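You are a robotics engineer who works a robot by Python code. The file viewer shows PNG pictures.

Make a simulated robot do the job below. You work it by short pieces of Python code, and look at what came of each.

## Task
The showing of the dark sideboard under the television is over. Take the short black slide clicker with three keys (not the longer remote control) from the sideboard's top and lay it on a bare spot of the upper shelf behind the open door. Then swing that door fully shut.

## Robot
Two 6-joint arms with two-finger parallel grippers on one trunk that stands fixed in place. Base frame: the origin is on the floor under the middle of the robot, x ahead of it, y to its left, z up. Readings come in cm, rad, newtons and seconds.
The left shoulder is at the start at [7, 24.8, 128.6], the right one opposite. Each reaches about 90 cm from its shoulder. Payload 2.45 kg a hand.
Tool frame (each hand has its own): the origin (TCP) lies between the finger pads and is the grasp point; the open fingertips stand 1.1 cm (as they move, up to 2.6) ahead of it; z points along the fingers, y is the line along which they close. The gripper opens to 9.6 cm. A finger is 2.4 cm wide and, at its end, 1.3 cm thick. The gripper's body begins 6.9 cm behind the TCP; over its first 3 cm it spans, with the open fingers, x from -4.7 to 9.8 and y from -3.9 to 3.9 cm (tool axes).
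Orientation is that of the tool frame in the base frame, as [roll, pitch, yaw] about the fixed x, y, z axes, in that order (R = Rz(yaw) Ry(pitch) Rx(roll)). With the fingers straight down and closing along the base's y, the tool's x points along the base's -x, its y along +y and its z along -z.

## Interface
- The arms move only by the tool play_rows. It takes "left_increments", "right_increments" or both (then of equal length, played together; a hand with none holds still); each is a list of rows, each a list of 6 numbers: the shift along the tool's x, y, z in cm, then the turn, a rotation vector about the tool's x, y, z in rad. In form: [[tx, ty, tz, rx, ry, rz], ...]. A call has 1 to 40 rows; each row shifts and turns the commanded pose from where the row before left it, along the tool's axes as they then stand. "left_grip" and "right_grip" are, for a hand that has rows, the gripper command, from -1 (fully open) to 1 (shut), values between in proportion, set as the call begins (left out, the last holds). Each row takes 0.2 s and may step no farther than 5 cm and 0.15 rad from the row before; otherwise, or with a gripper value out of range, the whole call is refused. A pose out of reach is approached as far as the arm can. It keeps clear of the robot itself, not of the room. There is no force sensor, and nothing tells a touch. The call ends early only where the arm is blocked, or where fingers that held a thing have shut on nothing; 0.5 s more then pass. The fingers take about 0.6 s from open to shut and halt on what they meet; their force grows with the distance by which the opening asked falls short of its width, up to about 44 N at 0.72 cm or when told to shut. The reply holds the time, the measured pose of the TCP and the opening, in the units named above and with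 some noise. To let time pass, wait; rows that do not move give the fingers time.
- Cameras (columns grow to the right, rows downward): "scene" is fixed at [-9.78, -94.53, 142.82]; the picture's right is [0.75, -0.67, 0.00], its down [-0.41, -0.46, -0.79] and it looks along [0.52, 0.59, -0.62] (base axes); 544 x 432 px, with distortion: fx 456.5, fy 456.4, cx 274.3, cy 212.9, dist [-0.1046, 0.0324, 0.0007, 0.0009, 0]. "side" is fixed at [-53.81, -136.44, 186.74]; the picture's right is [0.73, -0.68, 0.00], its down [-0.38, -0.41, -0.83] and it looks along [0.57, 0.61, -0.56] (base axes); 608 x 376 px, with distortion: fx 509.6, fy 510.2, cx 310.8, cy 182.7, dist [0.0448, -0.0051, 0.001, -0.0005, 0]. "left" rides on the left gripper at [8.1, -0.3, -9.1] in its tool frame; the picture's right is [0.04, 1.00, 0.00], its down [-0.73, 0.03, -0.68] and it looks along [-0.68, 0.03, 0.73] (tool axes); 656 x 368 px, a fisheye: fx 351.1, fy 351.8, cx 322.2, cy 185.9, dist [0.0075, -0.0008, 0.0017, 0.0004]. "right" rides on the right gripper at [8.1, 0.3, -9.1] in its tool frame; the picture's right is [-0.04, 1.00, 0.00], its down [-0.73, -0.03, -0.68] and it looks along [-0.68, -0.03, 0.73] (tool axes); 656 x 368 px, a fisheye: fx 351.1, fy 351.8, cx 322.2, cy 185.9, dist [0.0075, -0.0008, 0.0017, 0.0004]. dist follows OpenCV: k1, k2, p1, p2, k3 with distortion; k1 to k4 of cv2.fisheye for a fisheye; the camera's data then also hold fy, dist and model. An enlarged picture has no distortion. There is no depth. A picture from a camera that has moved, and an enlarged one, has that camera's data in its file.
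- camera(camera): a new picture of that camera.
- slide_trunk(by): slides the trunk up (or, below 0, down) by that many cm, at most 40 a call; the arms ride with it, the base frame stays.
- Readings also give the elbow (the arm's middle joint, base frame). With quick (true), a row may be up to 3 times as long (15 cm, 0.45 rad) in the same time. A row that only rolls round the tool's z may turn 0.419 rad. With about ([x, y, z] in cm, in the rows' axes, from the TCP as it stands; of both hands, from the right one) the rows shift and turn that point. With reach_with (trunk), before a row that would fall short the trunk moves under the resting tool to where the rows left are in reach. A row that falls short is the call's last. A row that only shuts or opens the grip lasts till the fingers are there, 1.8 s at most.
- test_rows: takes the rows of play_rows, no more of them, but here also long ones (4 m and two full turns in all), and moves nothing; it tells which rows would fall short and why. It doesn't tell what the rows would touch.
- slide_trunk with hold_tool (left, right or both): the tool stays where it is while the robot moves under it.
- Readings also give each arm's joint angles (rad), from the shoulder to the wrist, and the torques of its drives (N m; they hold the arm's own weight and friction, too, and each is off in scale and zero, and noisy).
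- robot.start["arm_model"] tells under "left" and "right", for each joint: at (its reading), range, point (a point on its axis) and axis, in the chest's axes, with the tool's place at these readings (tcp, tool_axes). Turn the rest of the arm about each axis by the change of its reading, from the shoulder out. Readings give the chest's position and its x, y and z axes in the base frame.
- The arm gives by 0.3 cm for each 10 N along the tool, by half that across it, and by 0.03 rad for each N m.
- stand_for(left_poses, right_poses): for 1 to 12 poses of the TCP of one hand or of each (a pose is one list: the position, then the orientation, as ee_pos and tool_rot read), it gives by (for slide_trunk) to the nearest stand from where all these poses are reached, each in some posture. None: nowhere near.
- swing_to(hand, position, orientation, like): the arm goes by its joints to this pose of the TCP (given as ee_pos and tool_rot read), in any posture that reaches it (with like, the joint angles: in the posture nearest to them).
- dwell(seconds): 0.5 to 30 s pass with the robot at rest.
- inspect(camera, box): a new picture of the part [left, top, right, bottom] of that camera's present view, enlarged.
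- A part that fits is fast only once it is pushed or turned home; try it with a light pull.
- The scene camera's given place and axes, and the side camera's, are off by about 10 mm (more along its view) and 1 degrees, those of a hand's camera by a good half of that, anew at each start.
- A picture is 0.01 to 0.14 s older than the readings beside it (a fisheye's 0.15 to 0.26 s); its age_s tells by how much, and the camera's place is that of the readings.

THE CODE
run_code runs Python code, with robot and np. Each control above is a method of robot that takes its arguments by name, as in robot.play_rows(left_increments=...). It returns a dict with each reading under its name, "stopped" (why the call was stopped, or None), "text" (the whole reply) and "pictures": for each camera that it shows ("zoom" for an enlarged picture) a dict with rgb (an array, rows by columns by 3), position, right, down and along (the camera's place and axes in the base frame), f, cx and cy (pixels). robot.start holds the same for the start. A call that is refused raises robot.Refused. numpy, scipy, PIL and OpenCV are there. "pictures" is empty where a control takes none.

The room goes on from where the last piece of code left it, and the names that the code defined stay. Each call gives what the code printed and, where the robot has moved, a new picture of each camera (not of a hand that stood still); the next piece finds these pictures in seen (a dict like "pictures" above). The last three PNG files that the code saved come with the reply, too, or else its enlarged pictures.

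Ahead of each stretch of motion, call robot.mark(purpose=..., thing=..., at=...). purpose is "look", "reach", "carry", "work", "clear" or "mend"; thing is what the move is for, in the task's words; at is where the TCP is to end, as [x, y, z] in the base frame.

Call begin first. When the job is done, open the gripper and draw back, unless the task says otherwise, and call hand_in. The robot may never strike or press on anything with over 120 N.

Request:
begin()

```text
The code runs in /workdir/runs/start0.
t: 0.0
left_ee_pos: [68.06, 24.8, 100.71]
left_tool_rot: [3.141, 0.001, 3.141]
left_gripper_width: 9.59
left_joint angles: [1.977, 0.002, 0.0, 1.161, -0.002, -0.812, 0.0]
left_joint torques: [15.76, 0.19, 0.14, -4.68, 0.0, -0.08, -0.37]
left_elbow: [42.6, 24.89, 140.86]
right_ee_pos: [33.72, -41.91, 100.75]
right_tool_rot: [3.141, -0.001, -3.14]
right_gripper_width: 9.62
right_joint angles: [2.745, 1.354, 0.0, 2.372, -1.726, -1.147, 0.878]
right_joint torques: [8.2, -12.21, 1.98, -2.46, -0.19, 0.01, -0.13]
right_elbow: [13.0, -61.63, 134.69]
trunk travel left (down, up): [-77.0, 7.0]
chest position: [0.46, -0.12, 128.55]
chest axes: [[1.0, 0.0002, -0.0036], [-0.0002, 1.0, 0.0014], [0.0036, -0.0014, 1.0]]
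at 0 s; pictures: scene, right, left, side
```

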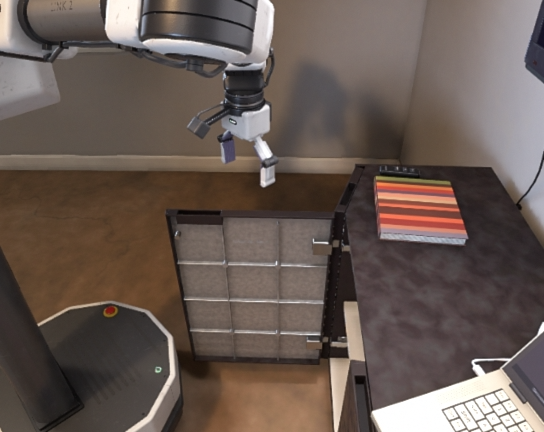

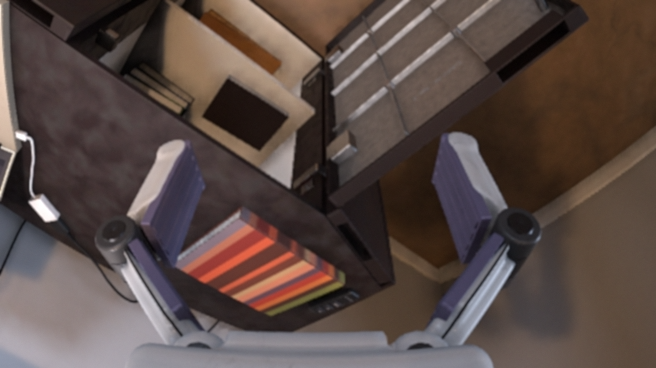

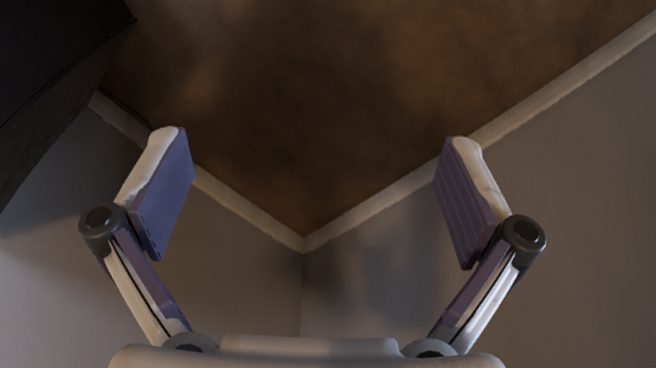

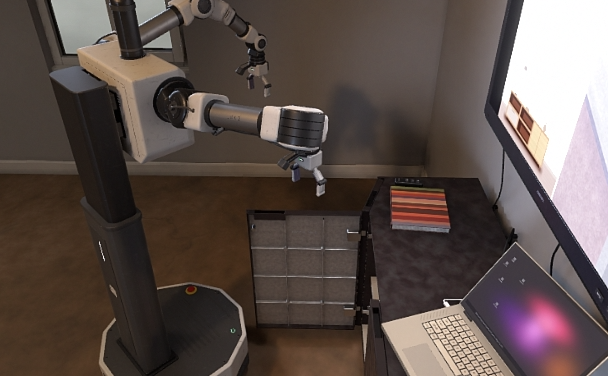

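```python
from PIL import Image
import json
print(robot.start.keys())
for k,v in robot.start['pictures'].items():
    print(k,{a:(b if a!='rgb' else b.shape) for a,b in v.items()})
print(robot.start['arm_model'])
def save(p,name,s=1):
    im=Image.fromarray(p['rgb'].astype(np.uint8))
    if s!=1: im=im.resize((int(im.width*s),int(im.height*s)),Image.LANCZOS)
    im.save(name)
save(robot.start['pictures']['scene'],'a.png',2)
save(robot.start['pictures']['side'],'b.png',2)
save(robot.start['pictures']['right'],'c.png',2)
```

```text
dict_keys(['stopped', 'text', 't', 'left_ee_pos', 'left_tool_rot', 'left_gripper_width', 'left_joint angles', 'left_joint torques', 'left_elbow', 'right_ee_pos', 'right_tool_rot', 'right_gripper_width', 'right_joint angles', 'right_joint torques', 'right_elbow', 'trunk travel left (down, up)', 'chest position', 'chest axes', 'pictures', 'arm_model'])
scene {'position': array([ -9.78, -94.53, 142.82]), 'right': array([ 0.7464, -0.6655,  0.    ]), 'down': array([-0.4094, -0.4591, -0.7884]), 'along': array([ 0.5247,  0.5885, -0.6151]), 'f': 456.5, 'cx': 274.3, 'cy': 212.9, 'fy': 456.4, 'dist': array([-0.1046,  0.0324,  0.0007,  0.0009,  0.    ]), 'model': 'radial', 'age_s': 0.105, 'rgb': (432, 544, 3)}
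right {'position': array([ 25.66, -41.63, 109.89]), 'right': array([0.0392, 0.9993, 0.0024]), 'down': array([ 0.735 , -0.0304,  0.6775]), 'along': array([ 0.677 , -0.0248, -0.7355]), 'f': 351.1, 'cx': 322.2, 'cy': 185.9, 'fy': 351.8, 'dist': array([ 0.0075, -0.0008,  0.0017,  0.0004]), 'model': 'fisheye', 'age_s': 0.236, 'rgb': (368, 656, 3)}
left {'position': array([ 59.95,  24.46, 109.64]), 'right': array([-0.0418,  0.9992,  0.001 ]), 'down': array([0.7328, 0.03  , 0.6798]), 'along': array([ 0.6791,  0.029 , -0.7334]), 'f': 351.1, 'cx': 322.2, 'cy': 185.9, 'fy': 351.8, 'dist': array([ 0.0075, -0.0008,  0.0017,  0.0004]), 'model': 'fisheye', 'age_s': 0.228, 'rgb': (368, 656, 3)}
side {'position': array([ -53.81, -136.44,  186.74]), 'right': array([ 0.7301, -0.6834,  0.    ]), 'down': array([-0.3808, -0.4068, -0.8303]), 'along': array([ 0.5674,  0.6062, -0.5573]), 'f': 509.6, 'cx': 310.8, 'cy': 182.7, 'fy': 510.2, 'dist': array([ 0.0448, -0.0051,  0.001 , -0.0005,  0.    ]), 'model': 'radial', 'age_s': 0.113, 'rgb': (376, 608, 3)}
{'left': {'at': [1.97728, 0.00105, 0.0, 1.16047, -0.00105, -0.81193, 0.00035], 'range': [[-1.15192, 2.96706], [-0.40143, 2.56563], [0.0, 0.0], [0.03491, 2.51327], [-2.86234, 2.86234], [-2.00713, 2.00713], [-3.00197, 3.00197]], 'point': [[6.54, 17.77, 0.02], [6.54, 25.0, 0.01], [16.87, 25.02, 4.51], [42.23, 25.06, 12.16], [51.63, 25.06, 7.63], [67.11, 25.05, -6.8], [67.16, 25.04, -12.3]], 'axis': [[0.0, -1.0, 0.0014], [-0.3987, 0.0013, 0.9171], [0.0, 0.0, 0.0], [-0.0009, 1.0, -0.0018], [-0.7314, 0.0006, 0.6819], [0.0001, -1.0, 0.001], [-0.0085, 0.001, 1.0]], 'slides': [False, False, False, False, False, False, False], 'tcp': [67.28, 25.02, -27.46], 'tool_axes': [[-1.0, -0.0005, -0.0085], [-0.0005, 1.0, -0.001], [0.0085, -0.001, -1.0]]}, 'right':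 {'at': [2.7454, 1.3549, 0.0, 2.37225, -1.72631, -1.14598, 0.87703], 'range': [[-1.15192, 2.96706], [-0.40143, 2.56563], [0.0, 0.0], [0.03491, 2.51327], [-2.86234, 2.86234], [-2.00713, 2.00713], [-3.00197, 3.00197]], 'point': [[6.54, -17.41, 0.07], [6.54, -24.64, 0.08], [7.46, -35.65, 2.33], [12.48, -61.34, 6.39], [20.53, -56.46, 1.89], [32.88, -41.62, -6.77], [32.91, -41.63, -12.27]], 'axis': [[0.0, -1.0, 0.0014], [0.9239, -0.0005, -0.3826], [0.0, 0.0, 0.0], [0.3737, 0.2155, 0.9021], [0.5838, 0.7012, -0.4094], [0.77, -0.6381, 0.0051], [0.0058, -0.001, -1.0]], 'slides': [False, False, False, False, False, False, False], 'tcp': [33.0, -41.65, -27.43], 'tool_axes': [[-1.0, -0.0017, -0.0058], [-0.0017, 1.0, -0.001], [0.0058, -0.001, -1.0]]}}
at 0 s; pictures: a.png, b.png, c.png
```

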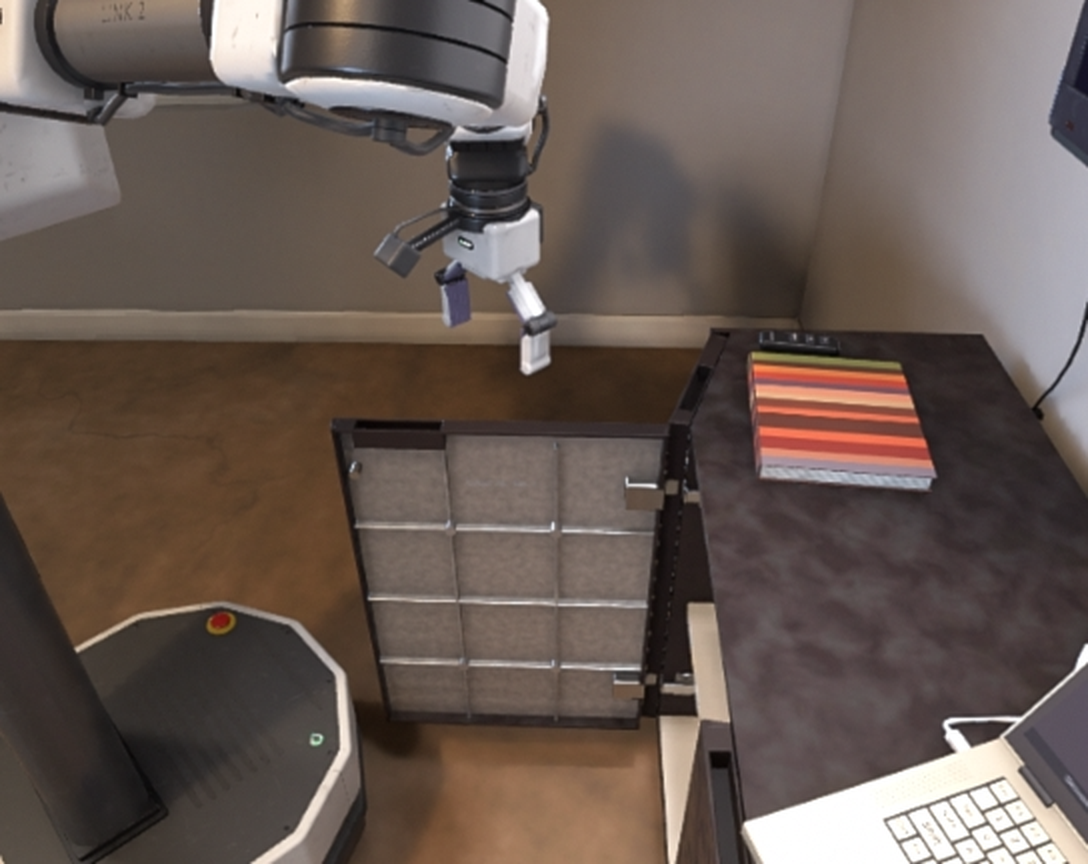

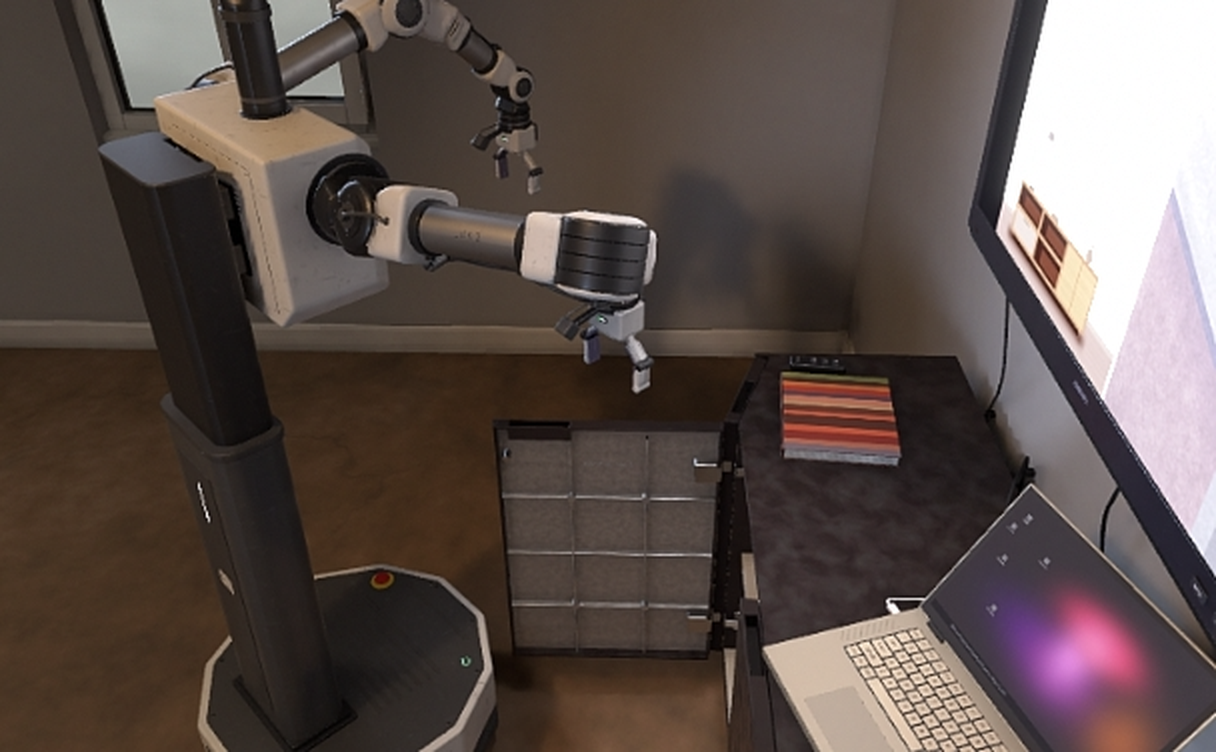

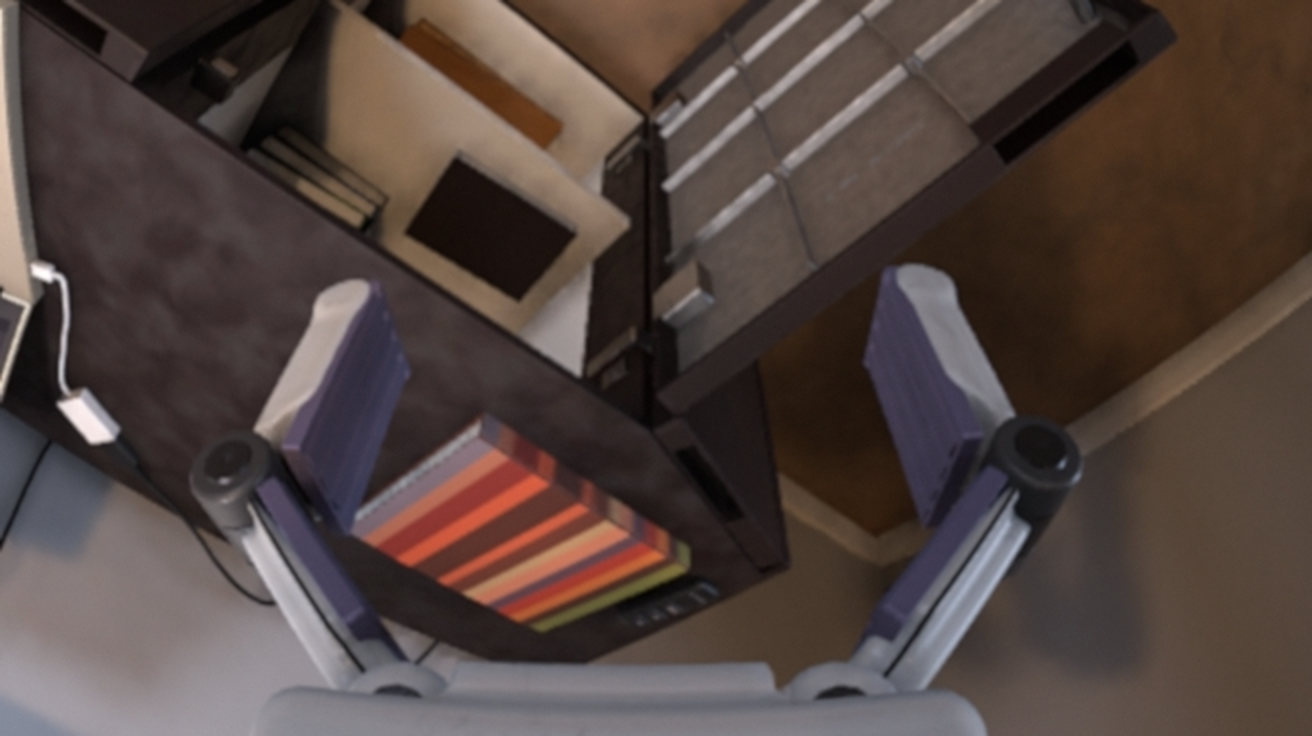

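```python
z1=robot.inspect(camera='scene',box=[360,145,440,205])['pictures']['zoom']
z2=robot.inspect(camera='side',box=[370,160,450,210])['pictures']['zoom']
z3=robot.inspect(camera='right',box=[280,260,400,340])['pictures']['zoom']
for z in (z1,z2,z3): print({a:(b if a!='rgb' else b.shape) for a,b in z.items()})
save(z1,'a.png');save(z2,'b.png');save(z3,'c.png')
```

```text
{'position': array([ -9.78, -94.53, 142.82]), 'right': array([ 0.7464, -0.6655,  0.    ]), 'down': array([-0.4094, -0.4591, -0.7884]), 'along': array([ 0.5247,  0.5885, -0.6151]), 'f': 3021.0, 'cx': -569.1, 'cy': 471.9, 'age_s': 0.105, 'rgb': (435, 544, 3)}
{'position': array([ -53.81, -136.44,  186.74]), 'right': array([ 0.7301, -0.6834,  0.    ]), 'down': array([-0.3808, -0.4068, -0.8303]), 'along': array([ 0.5674,  0.6062, -0.5573]), 'f': 3859.4, 'cx': -445.7, 'cy': 171.3, 'age_s': 0.113, 'rgb': (378, 608, 3)}
{'position': array([ 25.66, -41.63, 109.89]), 'right': array([0.0392, 0.9993, 0.0024]), 'down': array([ 0.735 , -0.0304,  0.6775]), 'along': array([ 0.677 , -0.0248, -0.7355]), 'f': 1773.3, 'cx': 228.8, 'cy': -283.8, 'age_s': 0.236, 'rgb': (656, 656, 3)}
at 0 s; pictures: a.png, b.png, c.png
```

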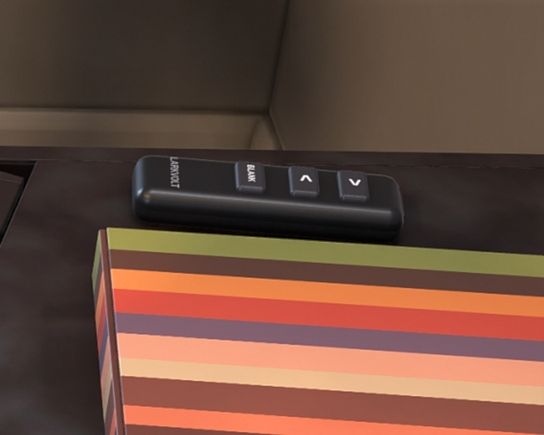

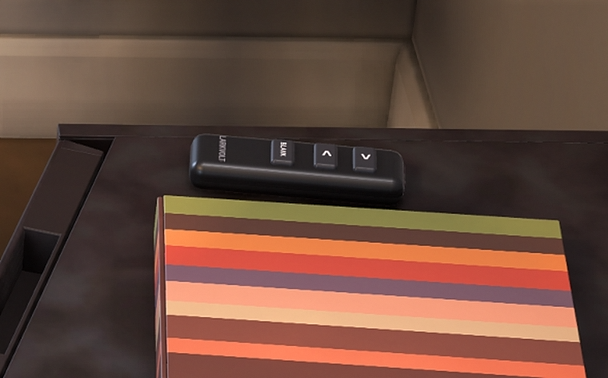

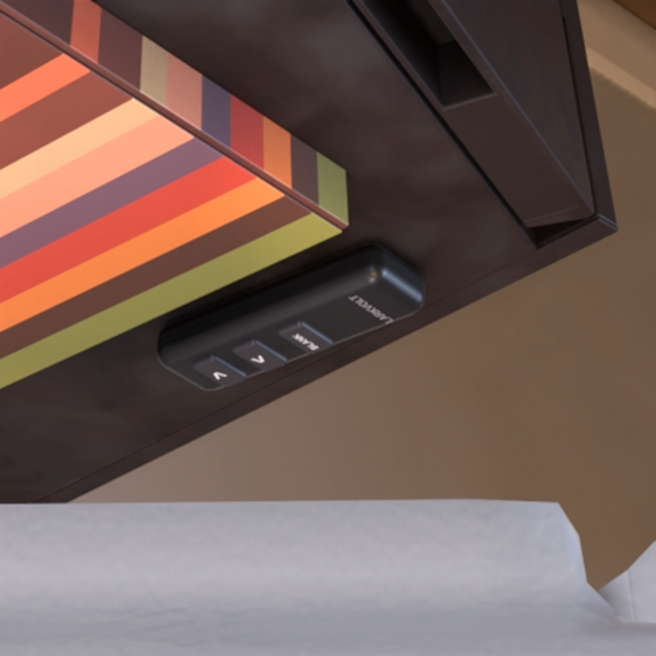

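```python
import cv2
from scipy.spatial.transform import Rotation as Rot
np.set_printoptions(precision=3,suppress=True,linewidth=160)
def ray(p,u,v):
    K=np.array([[p['f'],0,p['cx']],[0,p.get('fy',p['f']),p['cy']],[0,0,1.]])
    pt=np.array([[[u,v]]],float)
    m=p.get('model')
    if m=='fisheye': x,y=cv2.fisheye.undistortPoints(pt,K,np.array(p['dist'],float))[0,0]
    elif m=='radial': x,y=cv2.undistortPoints(pt,K,np.array(p['dist'],float))[0,0]
    else: x,y=(u-p['cx'])/p['f'],(v-p['cy'])/p['f']
    d=x*np.array(p['right'])+y*np.array(p['down'])+np.array(p['along'])
    return np.array(p['position'],float),d/np.linalg.norm(d)
def proj(p,X):
    X=np.atleast_2d(np.array(X,float))-p['position']
    c=np.stack([X@p['right'],X@p['down'],X@p['along']],1)
    K=np.array([[p['f'],0,p['cx']],[0,p.get('fy',p['f']),p['cy']],[0,0,1.]])
    m=p.get('model')
    if m=='fisheye': return cv2.fisheye.projectPoints(c[None],np.zeros(3),np.zeros(3),K,np.array(p['dist'],float))[0][0]
    if m=='radial': return cv2.projectPoints(c,np.zeros(3),np.zeros(3),K,np.array(p['dist'],float))[0][:,0]
    return np.stack([p['cx']+p['f']*c[:,0]/c[:,2],p['cy']+p['f']*c[:,1]/c[:,2]],1)
def tri(*obs):
    A=np.zeros((3,3));b=np.zeros(3);rs=[]
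    for p,u,v in obs:
        o,d=ray(p,u,v);M=np.eye(3)-np.outer(d,d);A+=M;b+=M@o;rs.append((o,M))
    X=np.linalg.solve(A,b)
    return X,[round(float(np.linalg.norm(M@(X-o))),2) for o,M in rs]
def onz(p,u,v,z):
    o,d=ray(p,u,v);return o+d*(z-o[2])/d[2]
print('blank',tri((z1,251,174),(z2,283,150),(z3,306,342)))
print('up',tri((z1,306,179),(z2,326,153),(z3,258,359)))
print('down',tri((z1,355,183),(z2,366,157),(z3,219,376)))
print('bookcorner',tri((z1,105,229),(z2,163,196),(z3,343,231)))
print('top corner',tri((z2,59,124),(z3,618,231)))
z4=robot.inspect(camera='right',box=[60,0,340,230])['pictures']['zoom']
z5=robot.inspect(camera='right',box=[300,0,600,300])['pictures']['zoom']
z6=robot.inspect(camera='scene',box=[150,150,390,380])['pictures']['zoom']
save(z4,'a.png',1.6);save(z5,'b.png',1.6);save(z6,'c.png',2)
for z in (z4,z5,z6): print({a:(b if a!='rgb' else b.shape) for a,b in z.items()})
```

```text
blank (array([ 84.133, -41.086,  78.322]), [1.79, 1.54, 0.56])
up (array([ 85.471, -42.78 ,  78.296]), [1.8, 1.54, 0.5])
down (array([ 86.839, -44.229,  78.185]), [1.84, 1.57, 0.53])
bookcorner (array([ 76.146, -39.895,  78.675]), [1.72, 1.46, 0.65])
top corner (array([ 82.366, -29.998,  75.549]), [0.35, 0.35])
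{'position': array([ 25.66, -41.63, 109.89]), 'right': array([0.039, 0.999, 0.002]), 'down': array([ 0.735, -0.03 ,  0.677]), 'along': array([ 0.677, -0.025, -0.736]), 'f': 594.7, 'cx': 622.6, 'cy': 501.9, 'age_s': 0.236, 'rgb': (656, 656, 3)}
{'position': array([ 25.66, -41.63, 109.89]), 'right': array([0.039, 0.999, 0.002]), 'down': array([ 0.735, -0.03 ,  0.677]), 'along': array([ 0.677, -0.025, -0.736]), 'f': 538.3, 'cx': 37.4, 'cy': 418.1, 'age_s': 0.236, 'rgb': (656, 656, 3)}
{'position': array([ -9.78, -94.53, 142.82]), 'right': array([ 0.746, -0.665,  0.   ]), 'down': array([-0.409, -0.459, -0.788]), 'along': array([ 0.525,  0.589, -0.615]), 'f': 848.2, 'cx': 280.5, 'cy': 118.0, 'age_s': 0.105, 'rgb': (435, 544, 3)}
at 0 s; pictures: a.png, b.png, c.png
```

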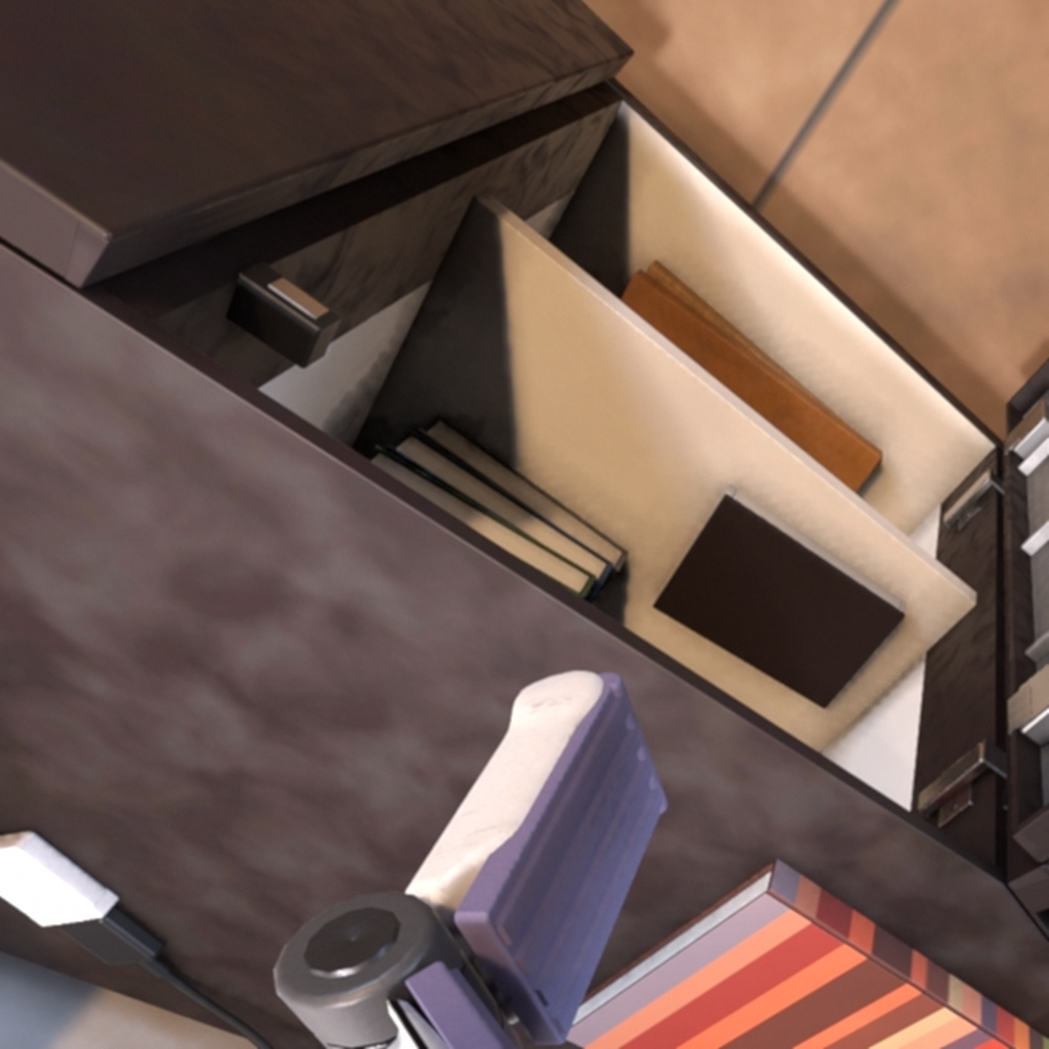

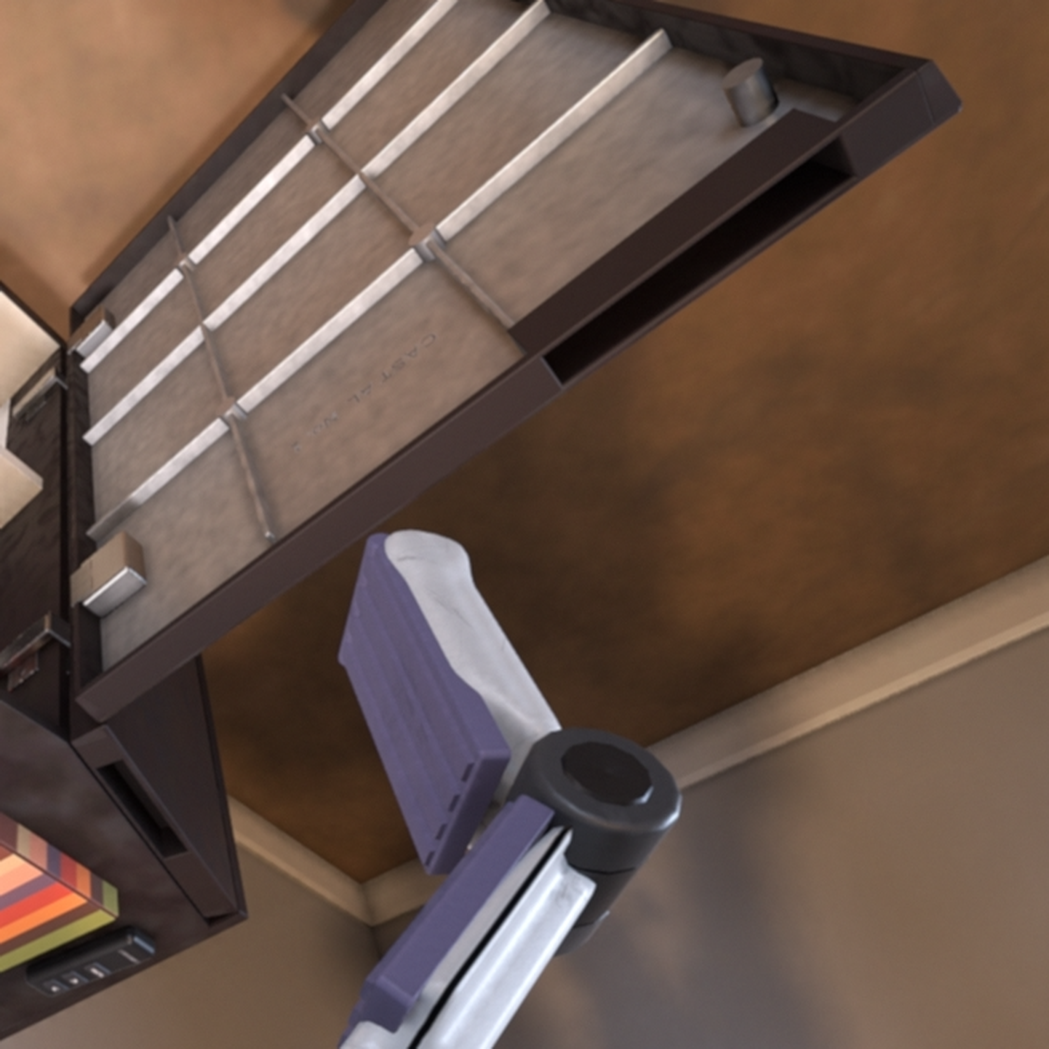

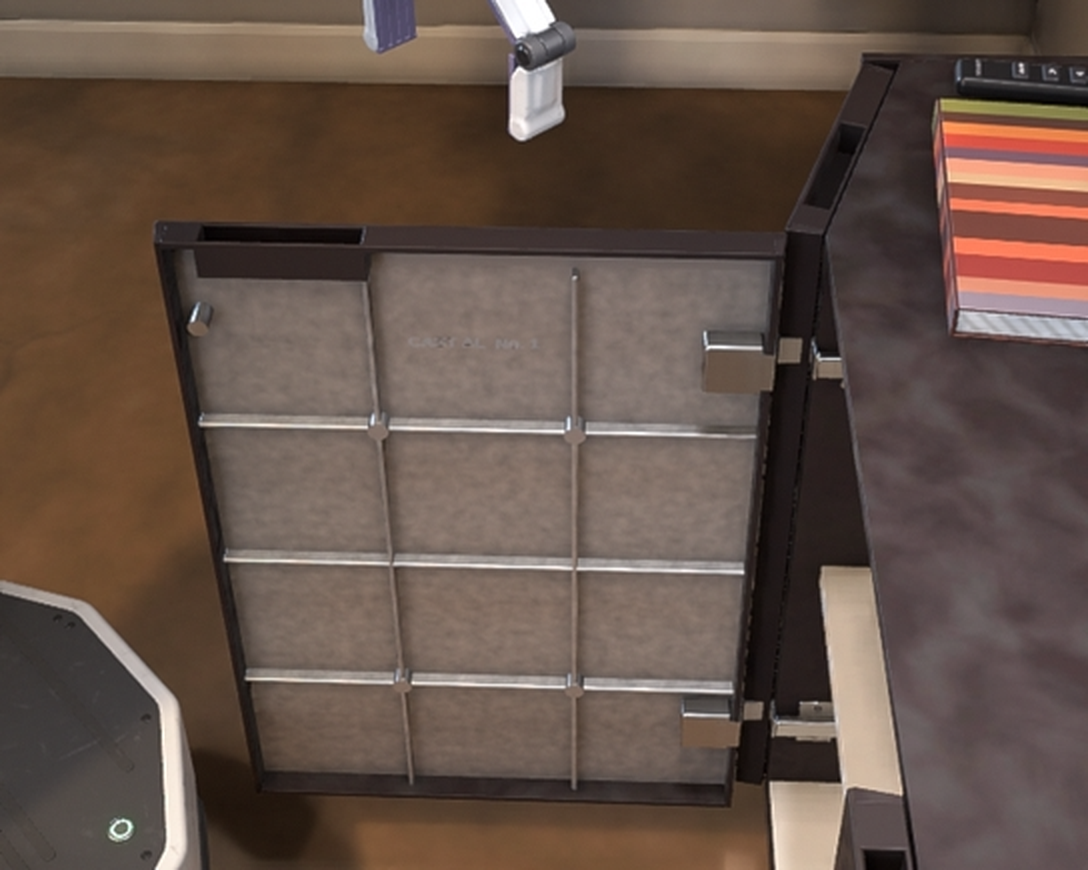

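```python
Z={}
def zoom(name,cam,box,s=1.5,fn=None,gamma=None):
    z=robot.inspect(camera=cam,box=box)['pictures']['zoom'];z['cam']=cam;Z[name]=z;z['s']=s
    show(z,fn or name+'.png',s,gamma);return z
def show(z,fn,s=1.5,gamma=None):
    a=z['rgb'].astype(np.uint8)
    if gamma: a=(255*(a/255.)**gamma).astype(np.uint8)
    im=Image.fromarray(a); im=im.resize((int(im.width*s),int(im.height*s)),Image.LANCZOS); im.save(fn)
for n,z,c,s in (('z1',z1,'scene',1),('z2',z2,'side',1),('z3',z3,'right',1),('z4',z4,'right',1.6),('z5',z5,'right',1.6),('z6',z6,'scene',2)):
    z['cam']=c;z['s']=s;Z[n]=z
zoom('z7','side',[235,195,395,335],2,gamma=0.7)
zoom('z8','scene',[310,290,520,432],2,gamma=0.7)
zoom('z9','side',[345,265,480,360],2,gamma=0.7)
```

```text
at 0 s; pictures: z7.png, z8.png, z9.png
```

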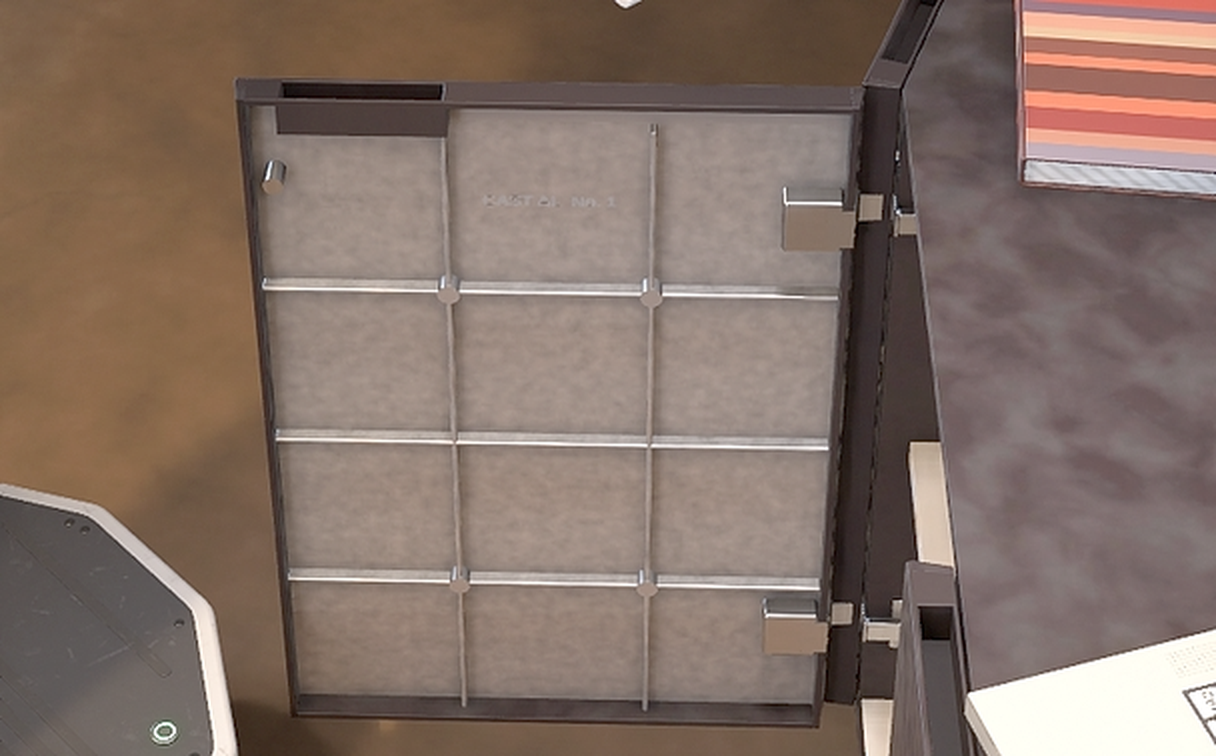

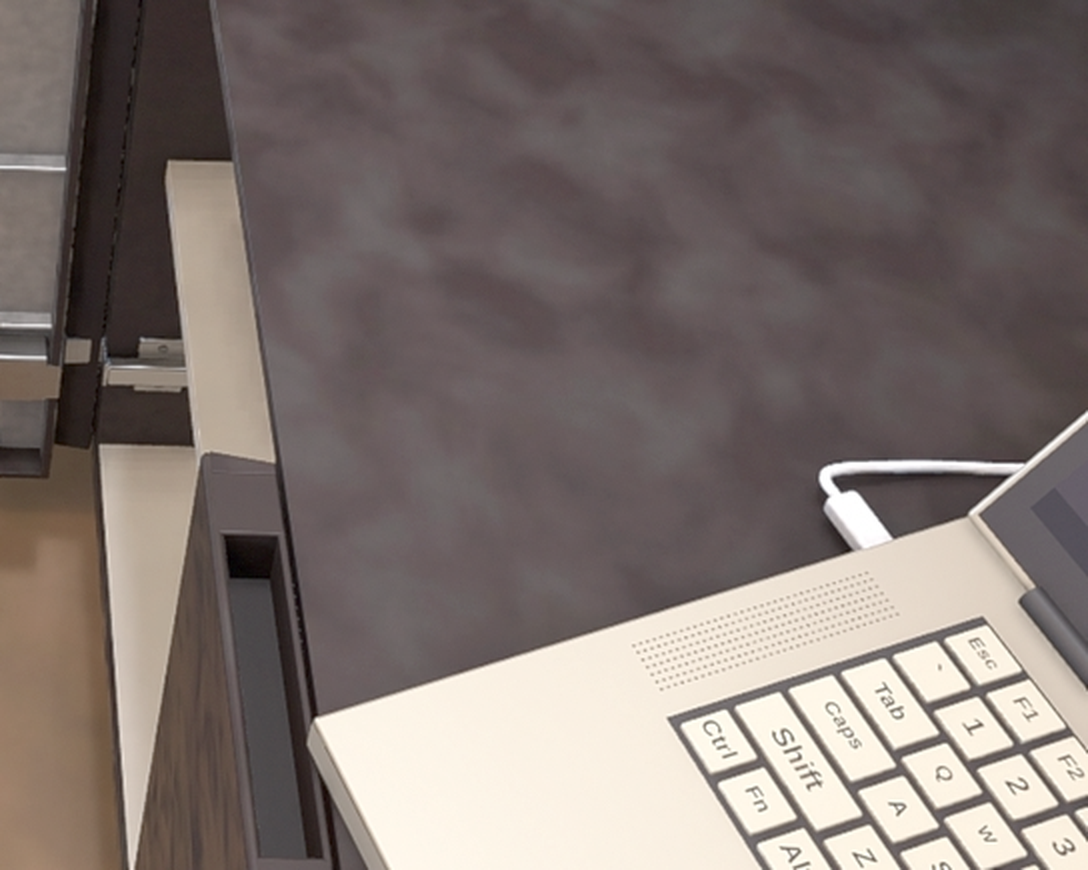

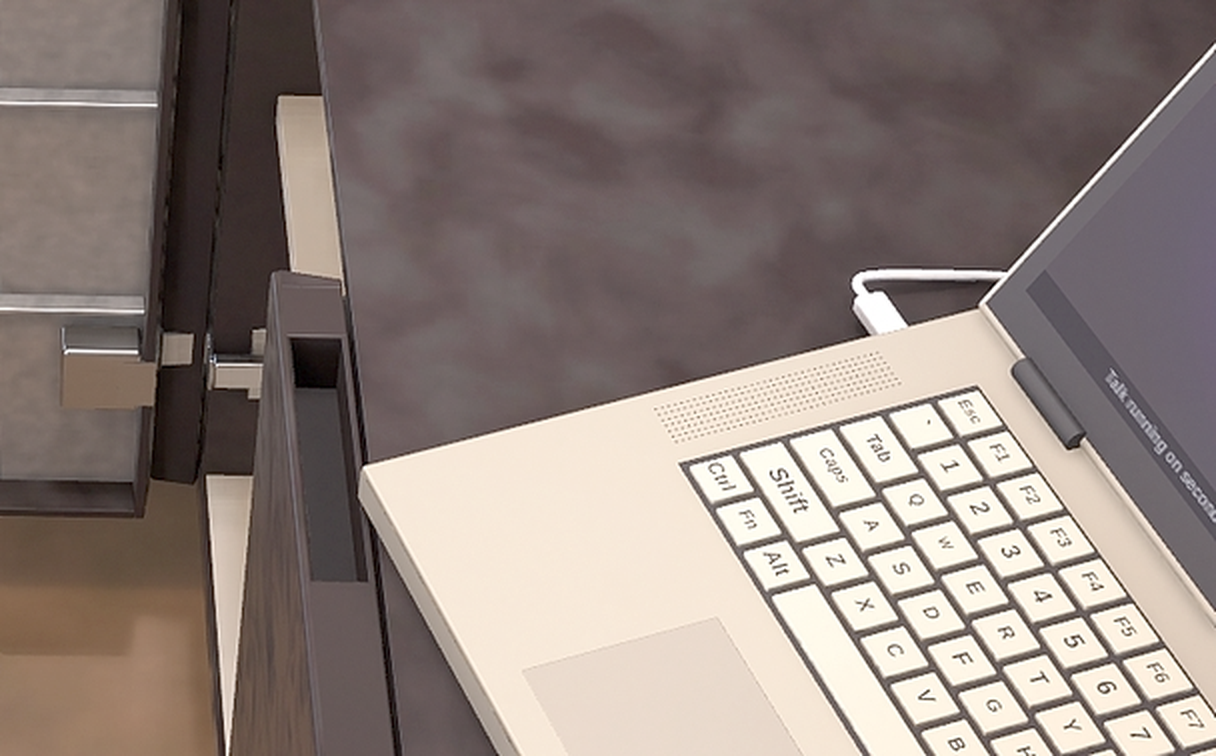

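```python
zoom('z10','scene',[200,110,300,200],2)
zoom('z11','side',[270,150,350,205],2)
zoom('z12','side',[220,55,300,110],2)
```

```text
at 0 s; pictures: z10.png, z11.png, z12.png
```

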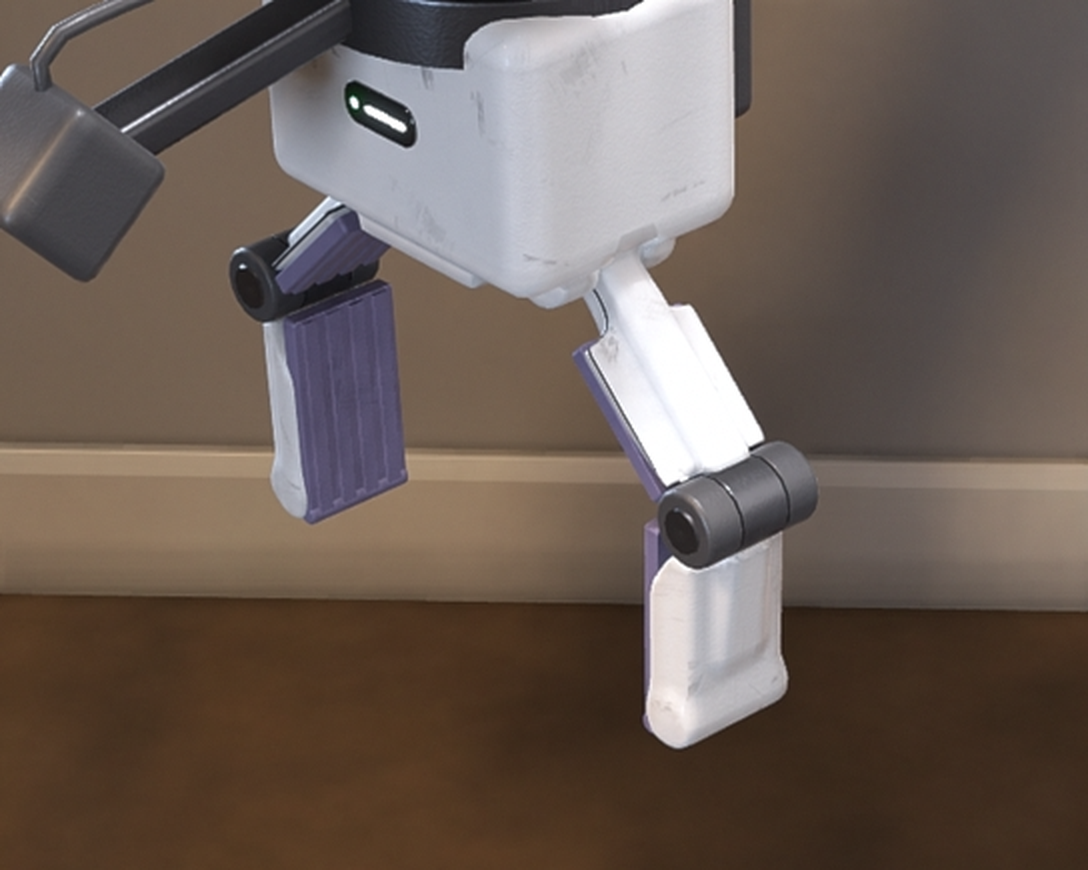

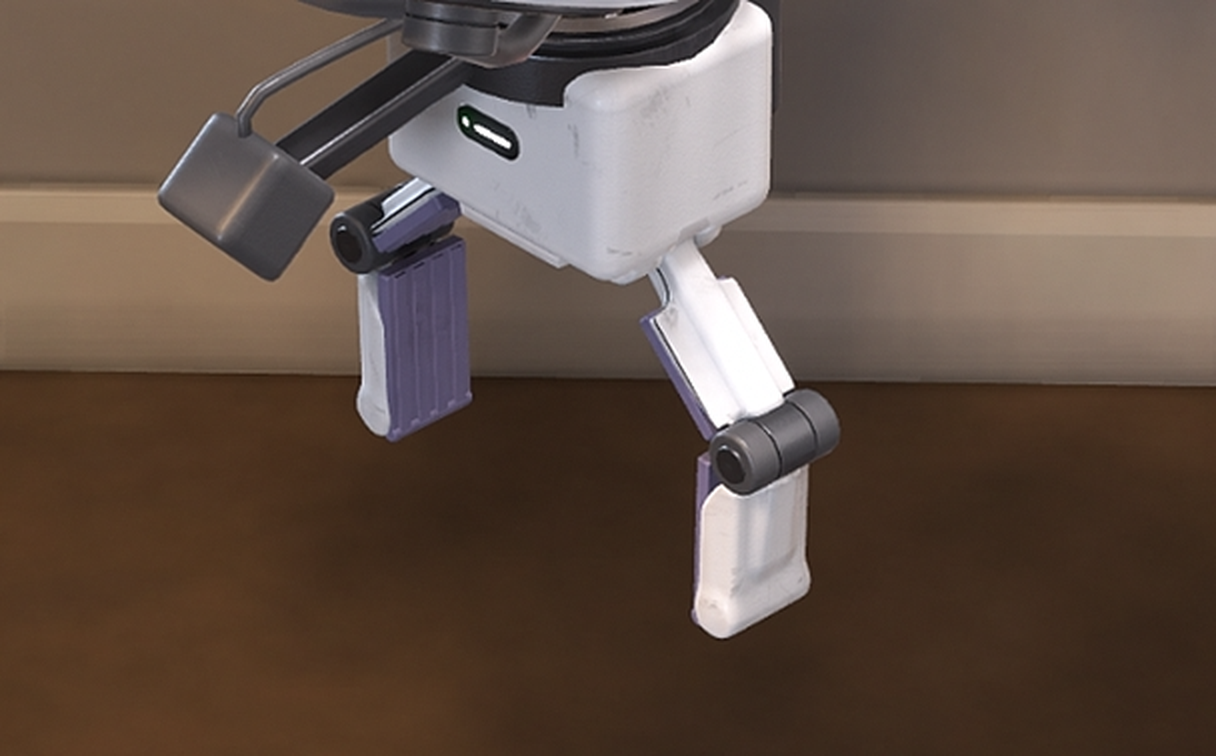

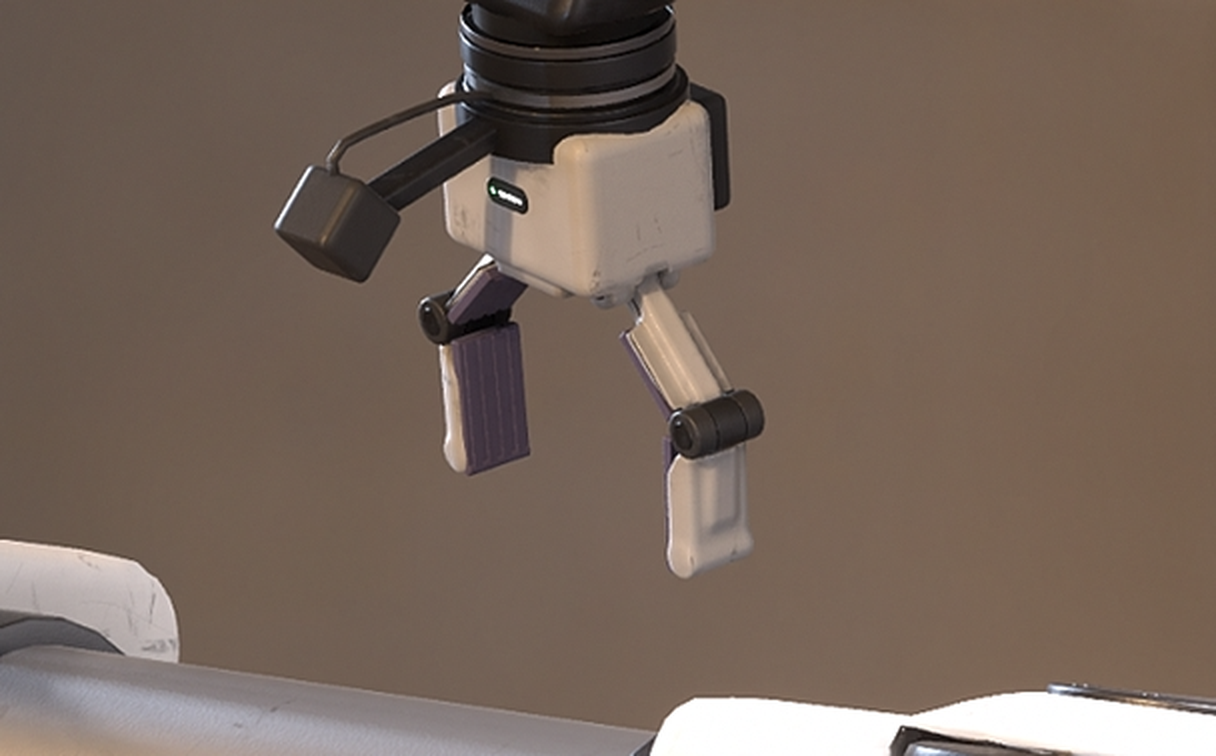

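```python
zoom('z13','left',[0,0,220,220],1.6,gamma=0.5)
zoom('z14','left',[250,190,360,290],1.6,gamma=0.6)
zoom('z15','right',[330,180,480,320],1.6,gamma=0.6)
```

```text
at 0 s; pictures: z13.png, z14.png, z15.png
```

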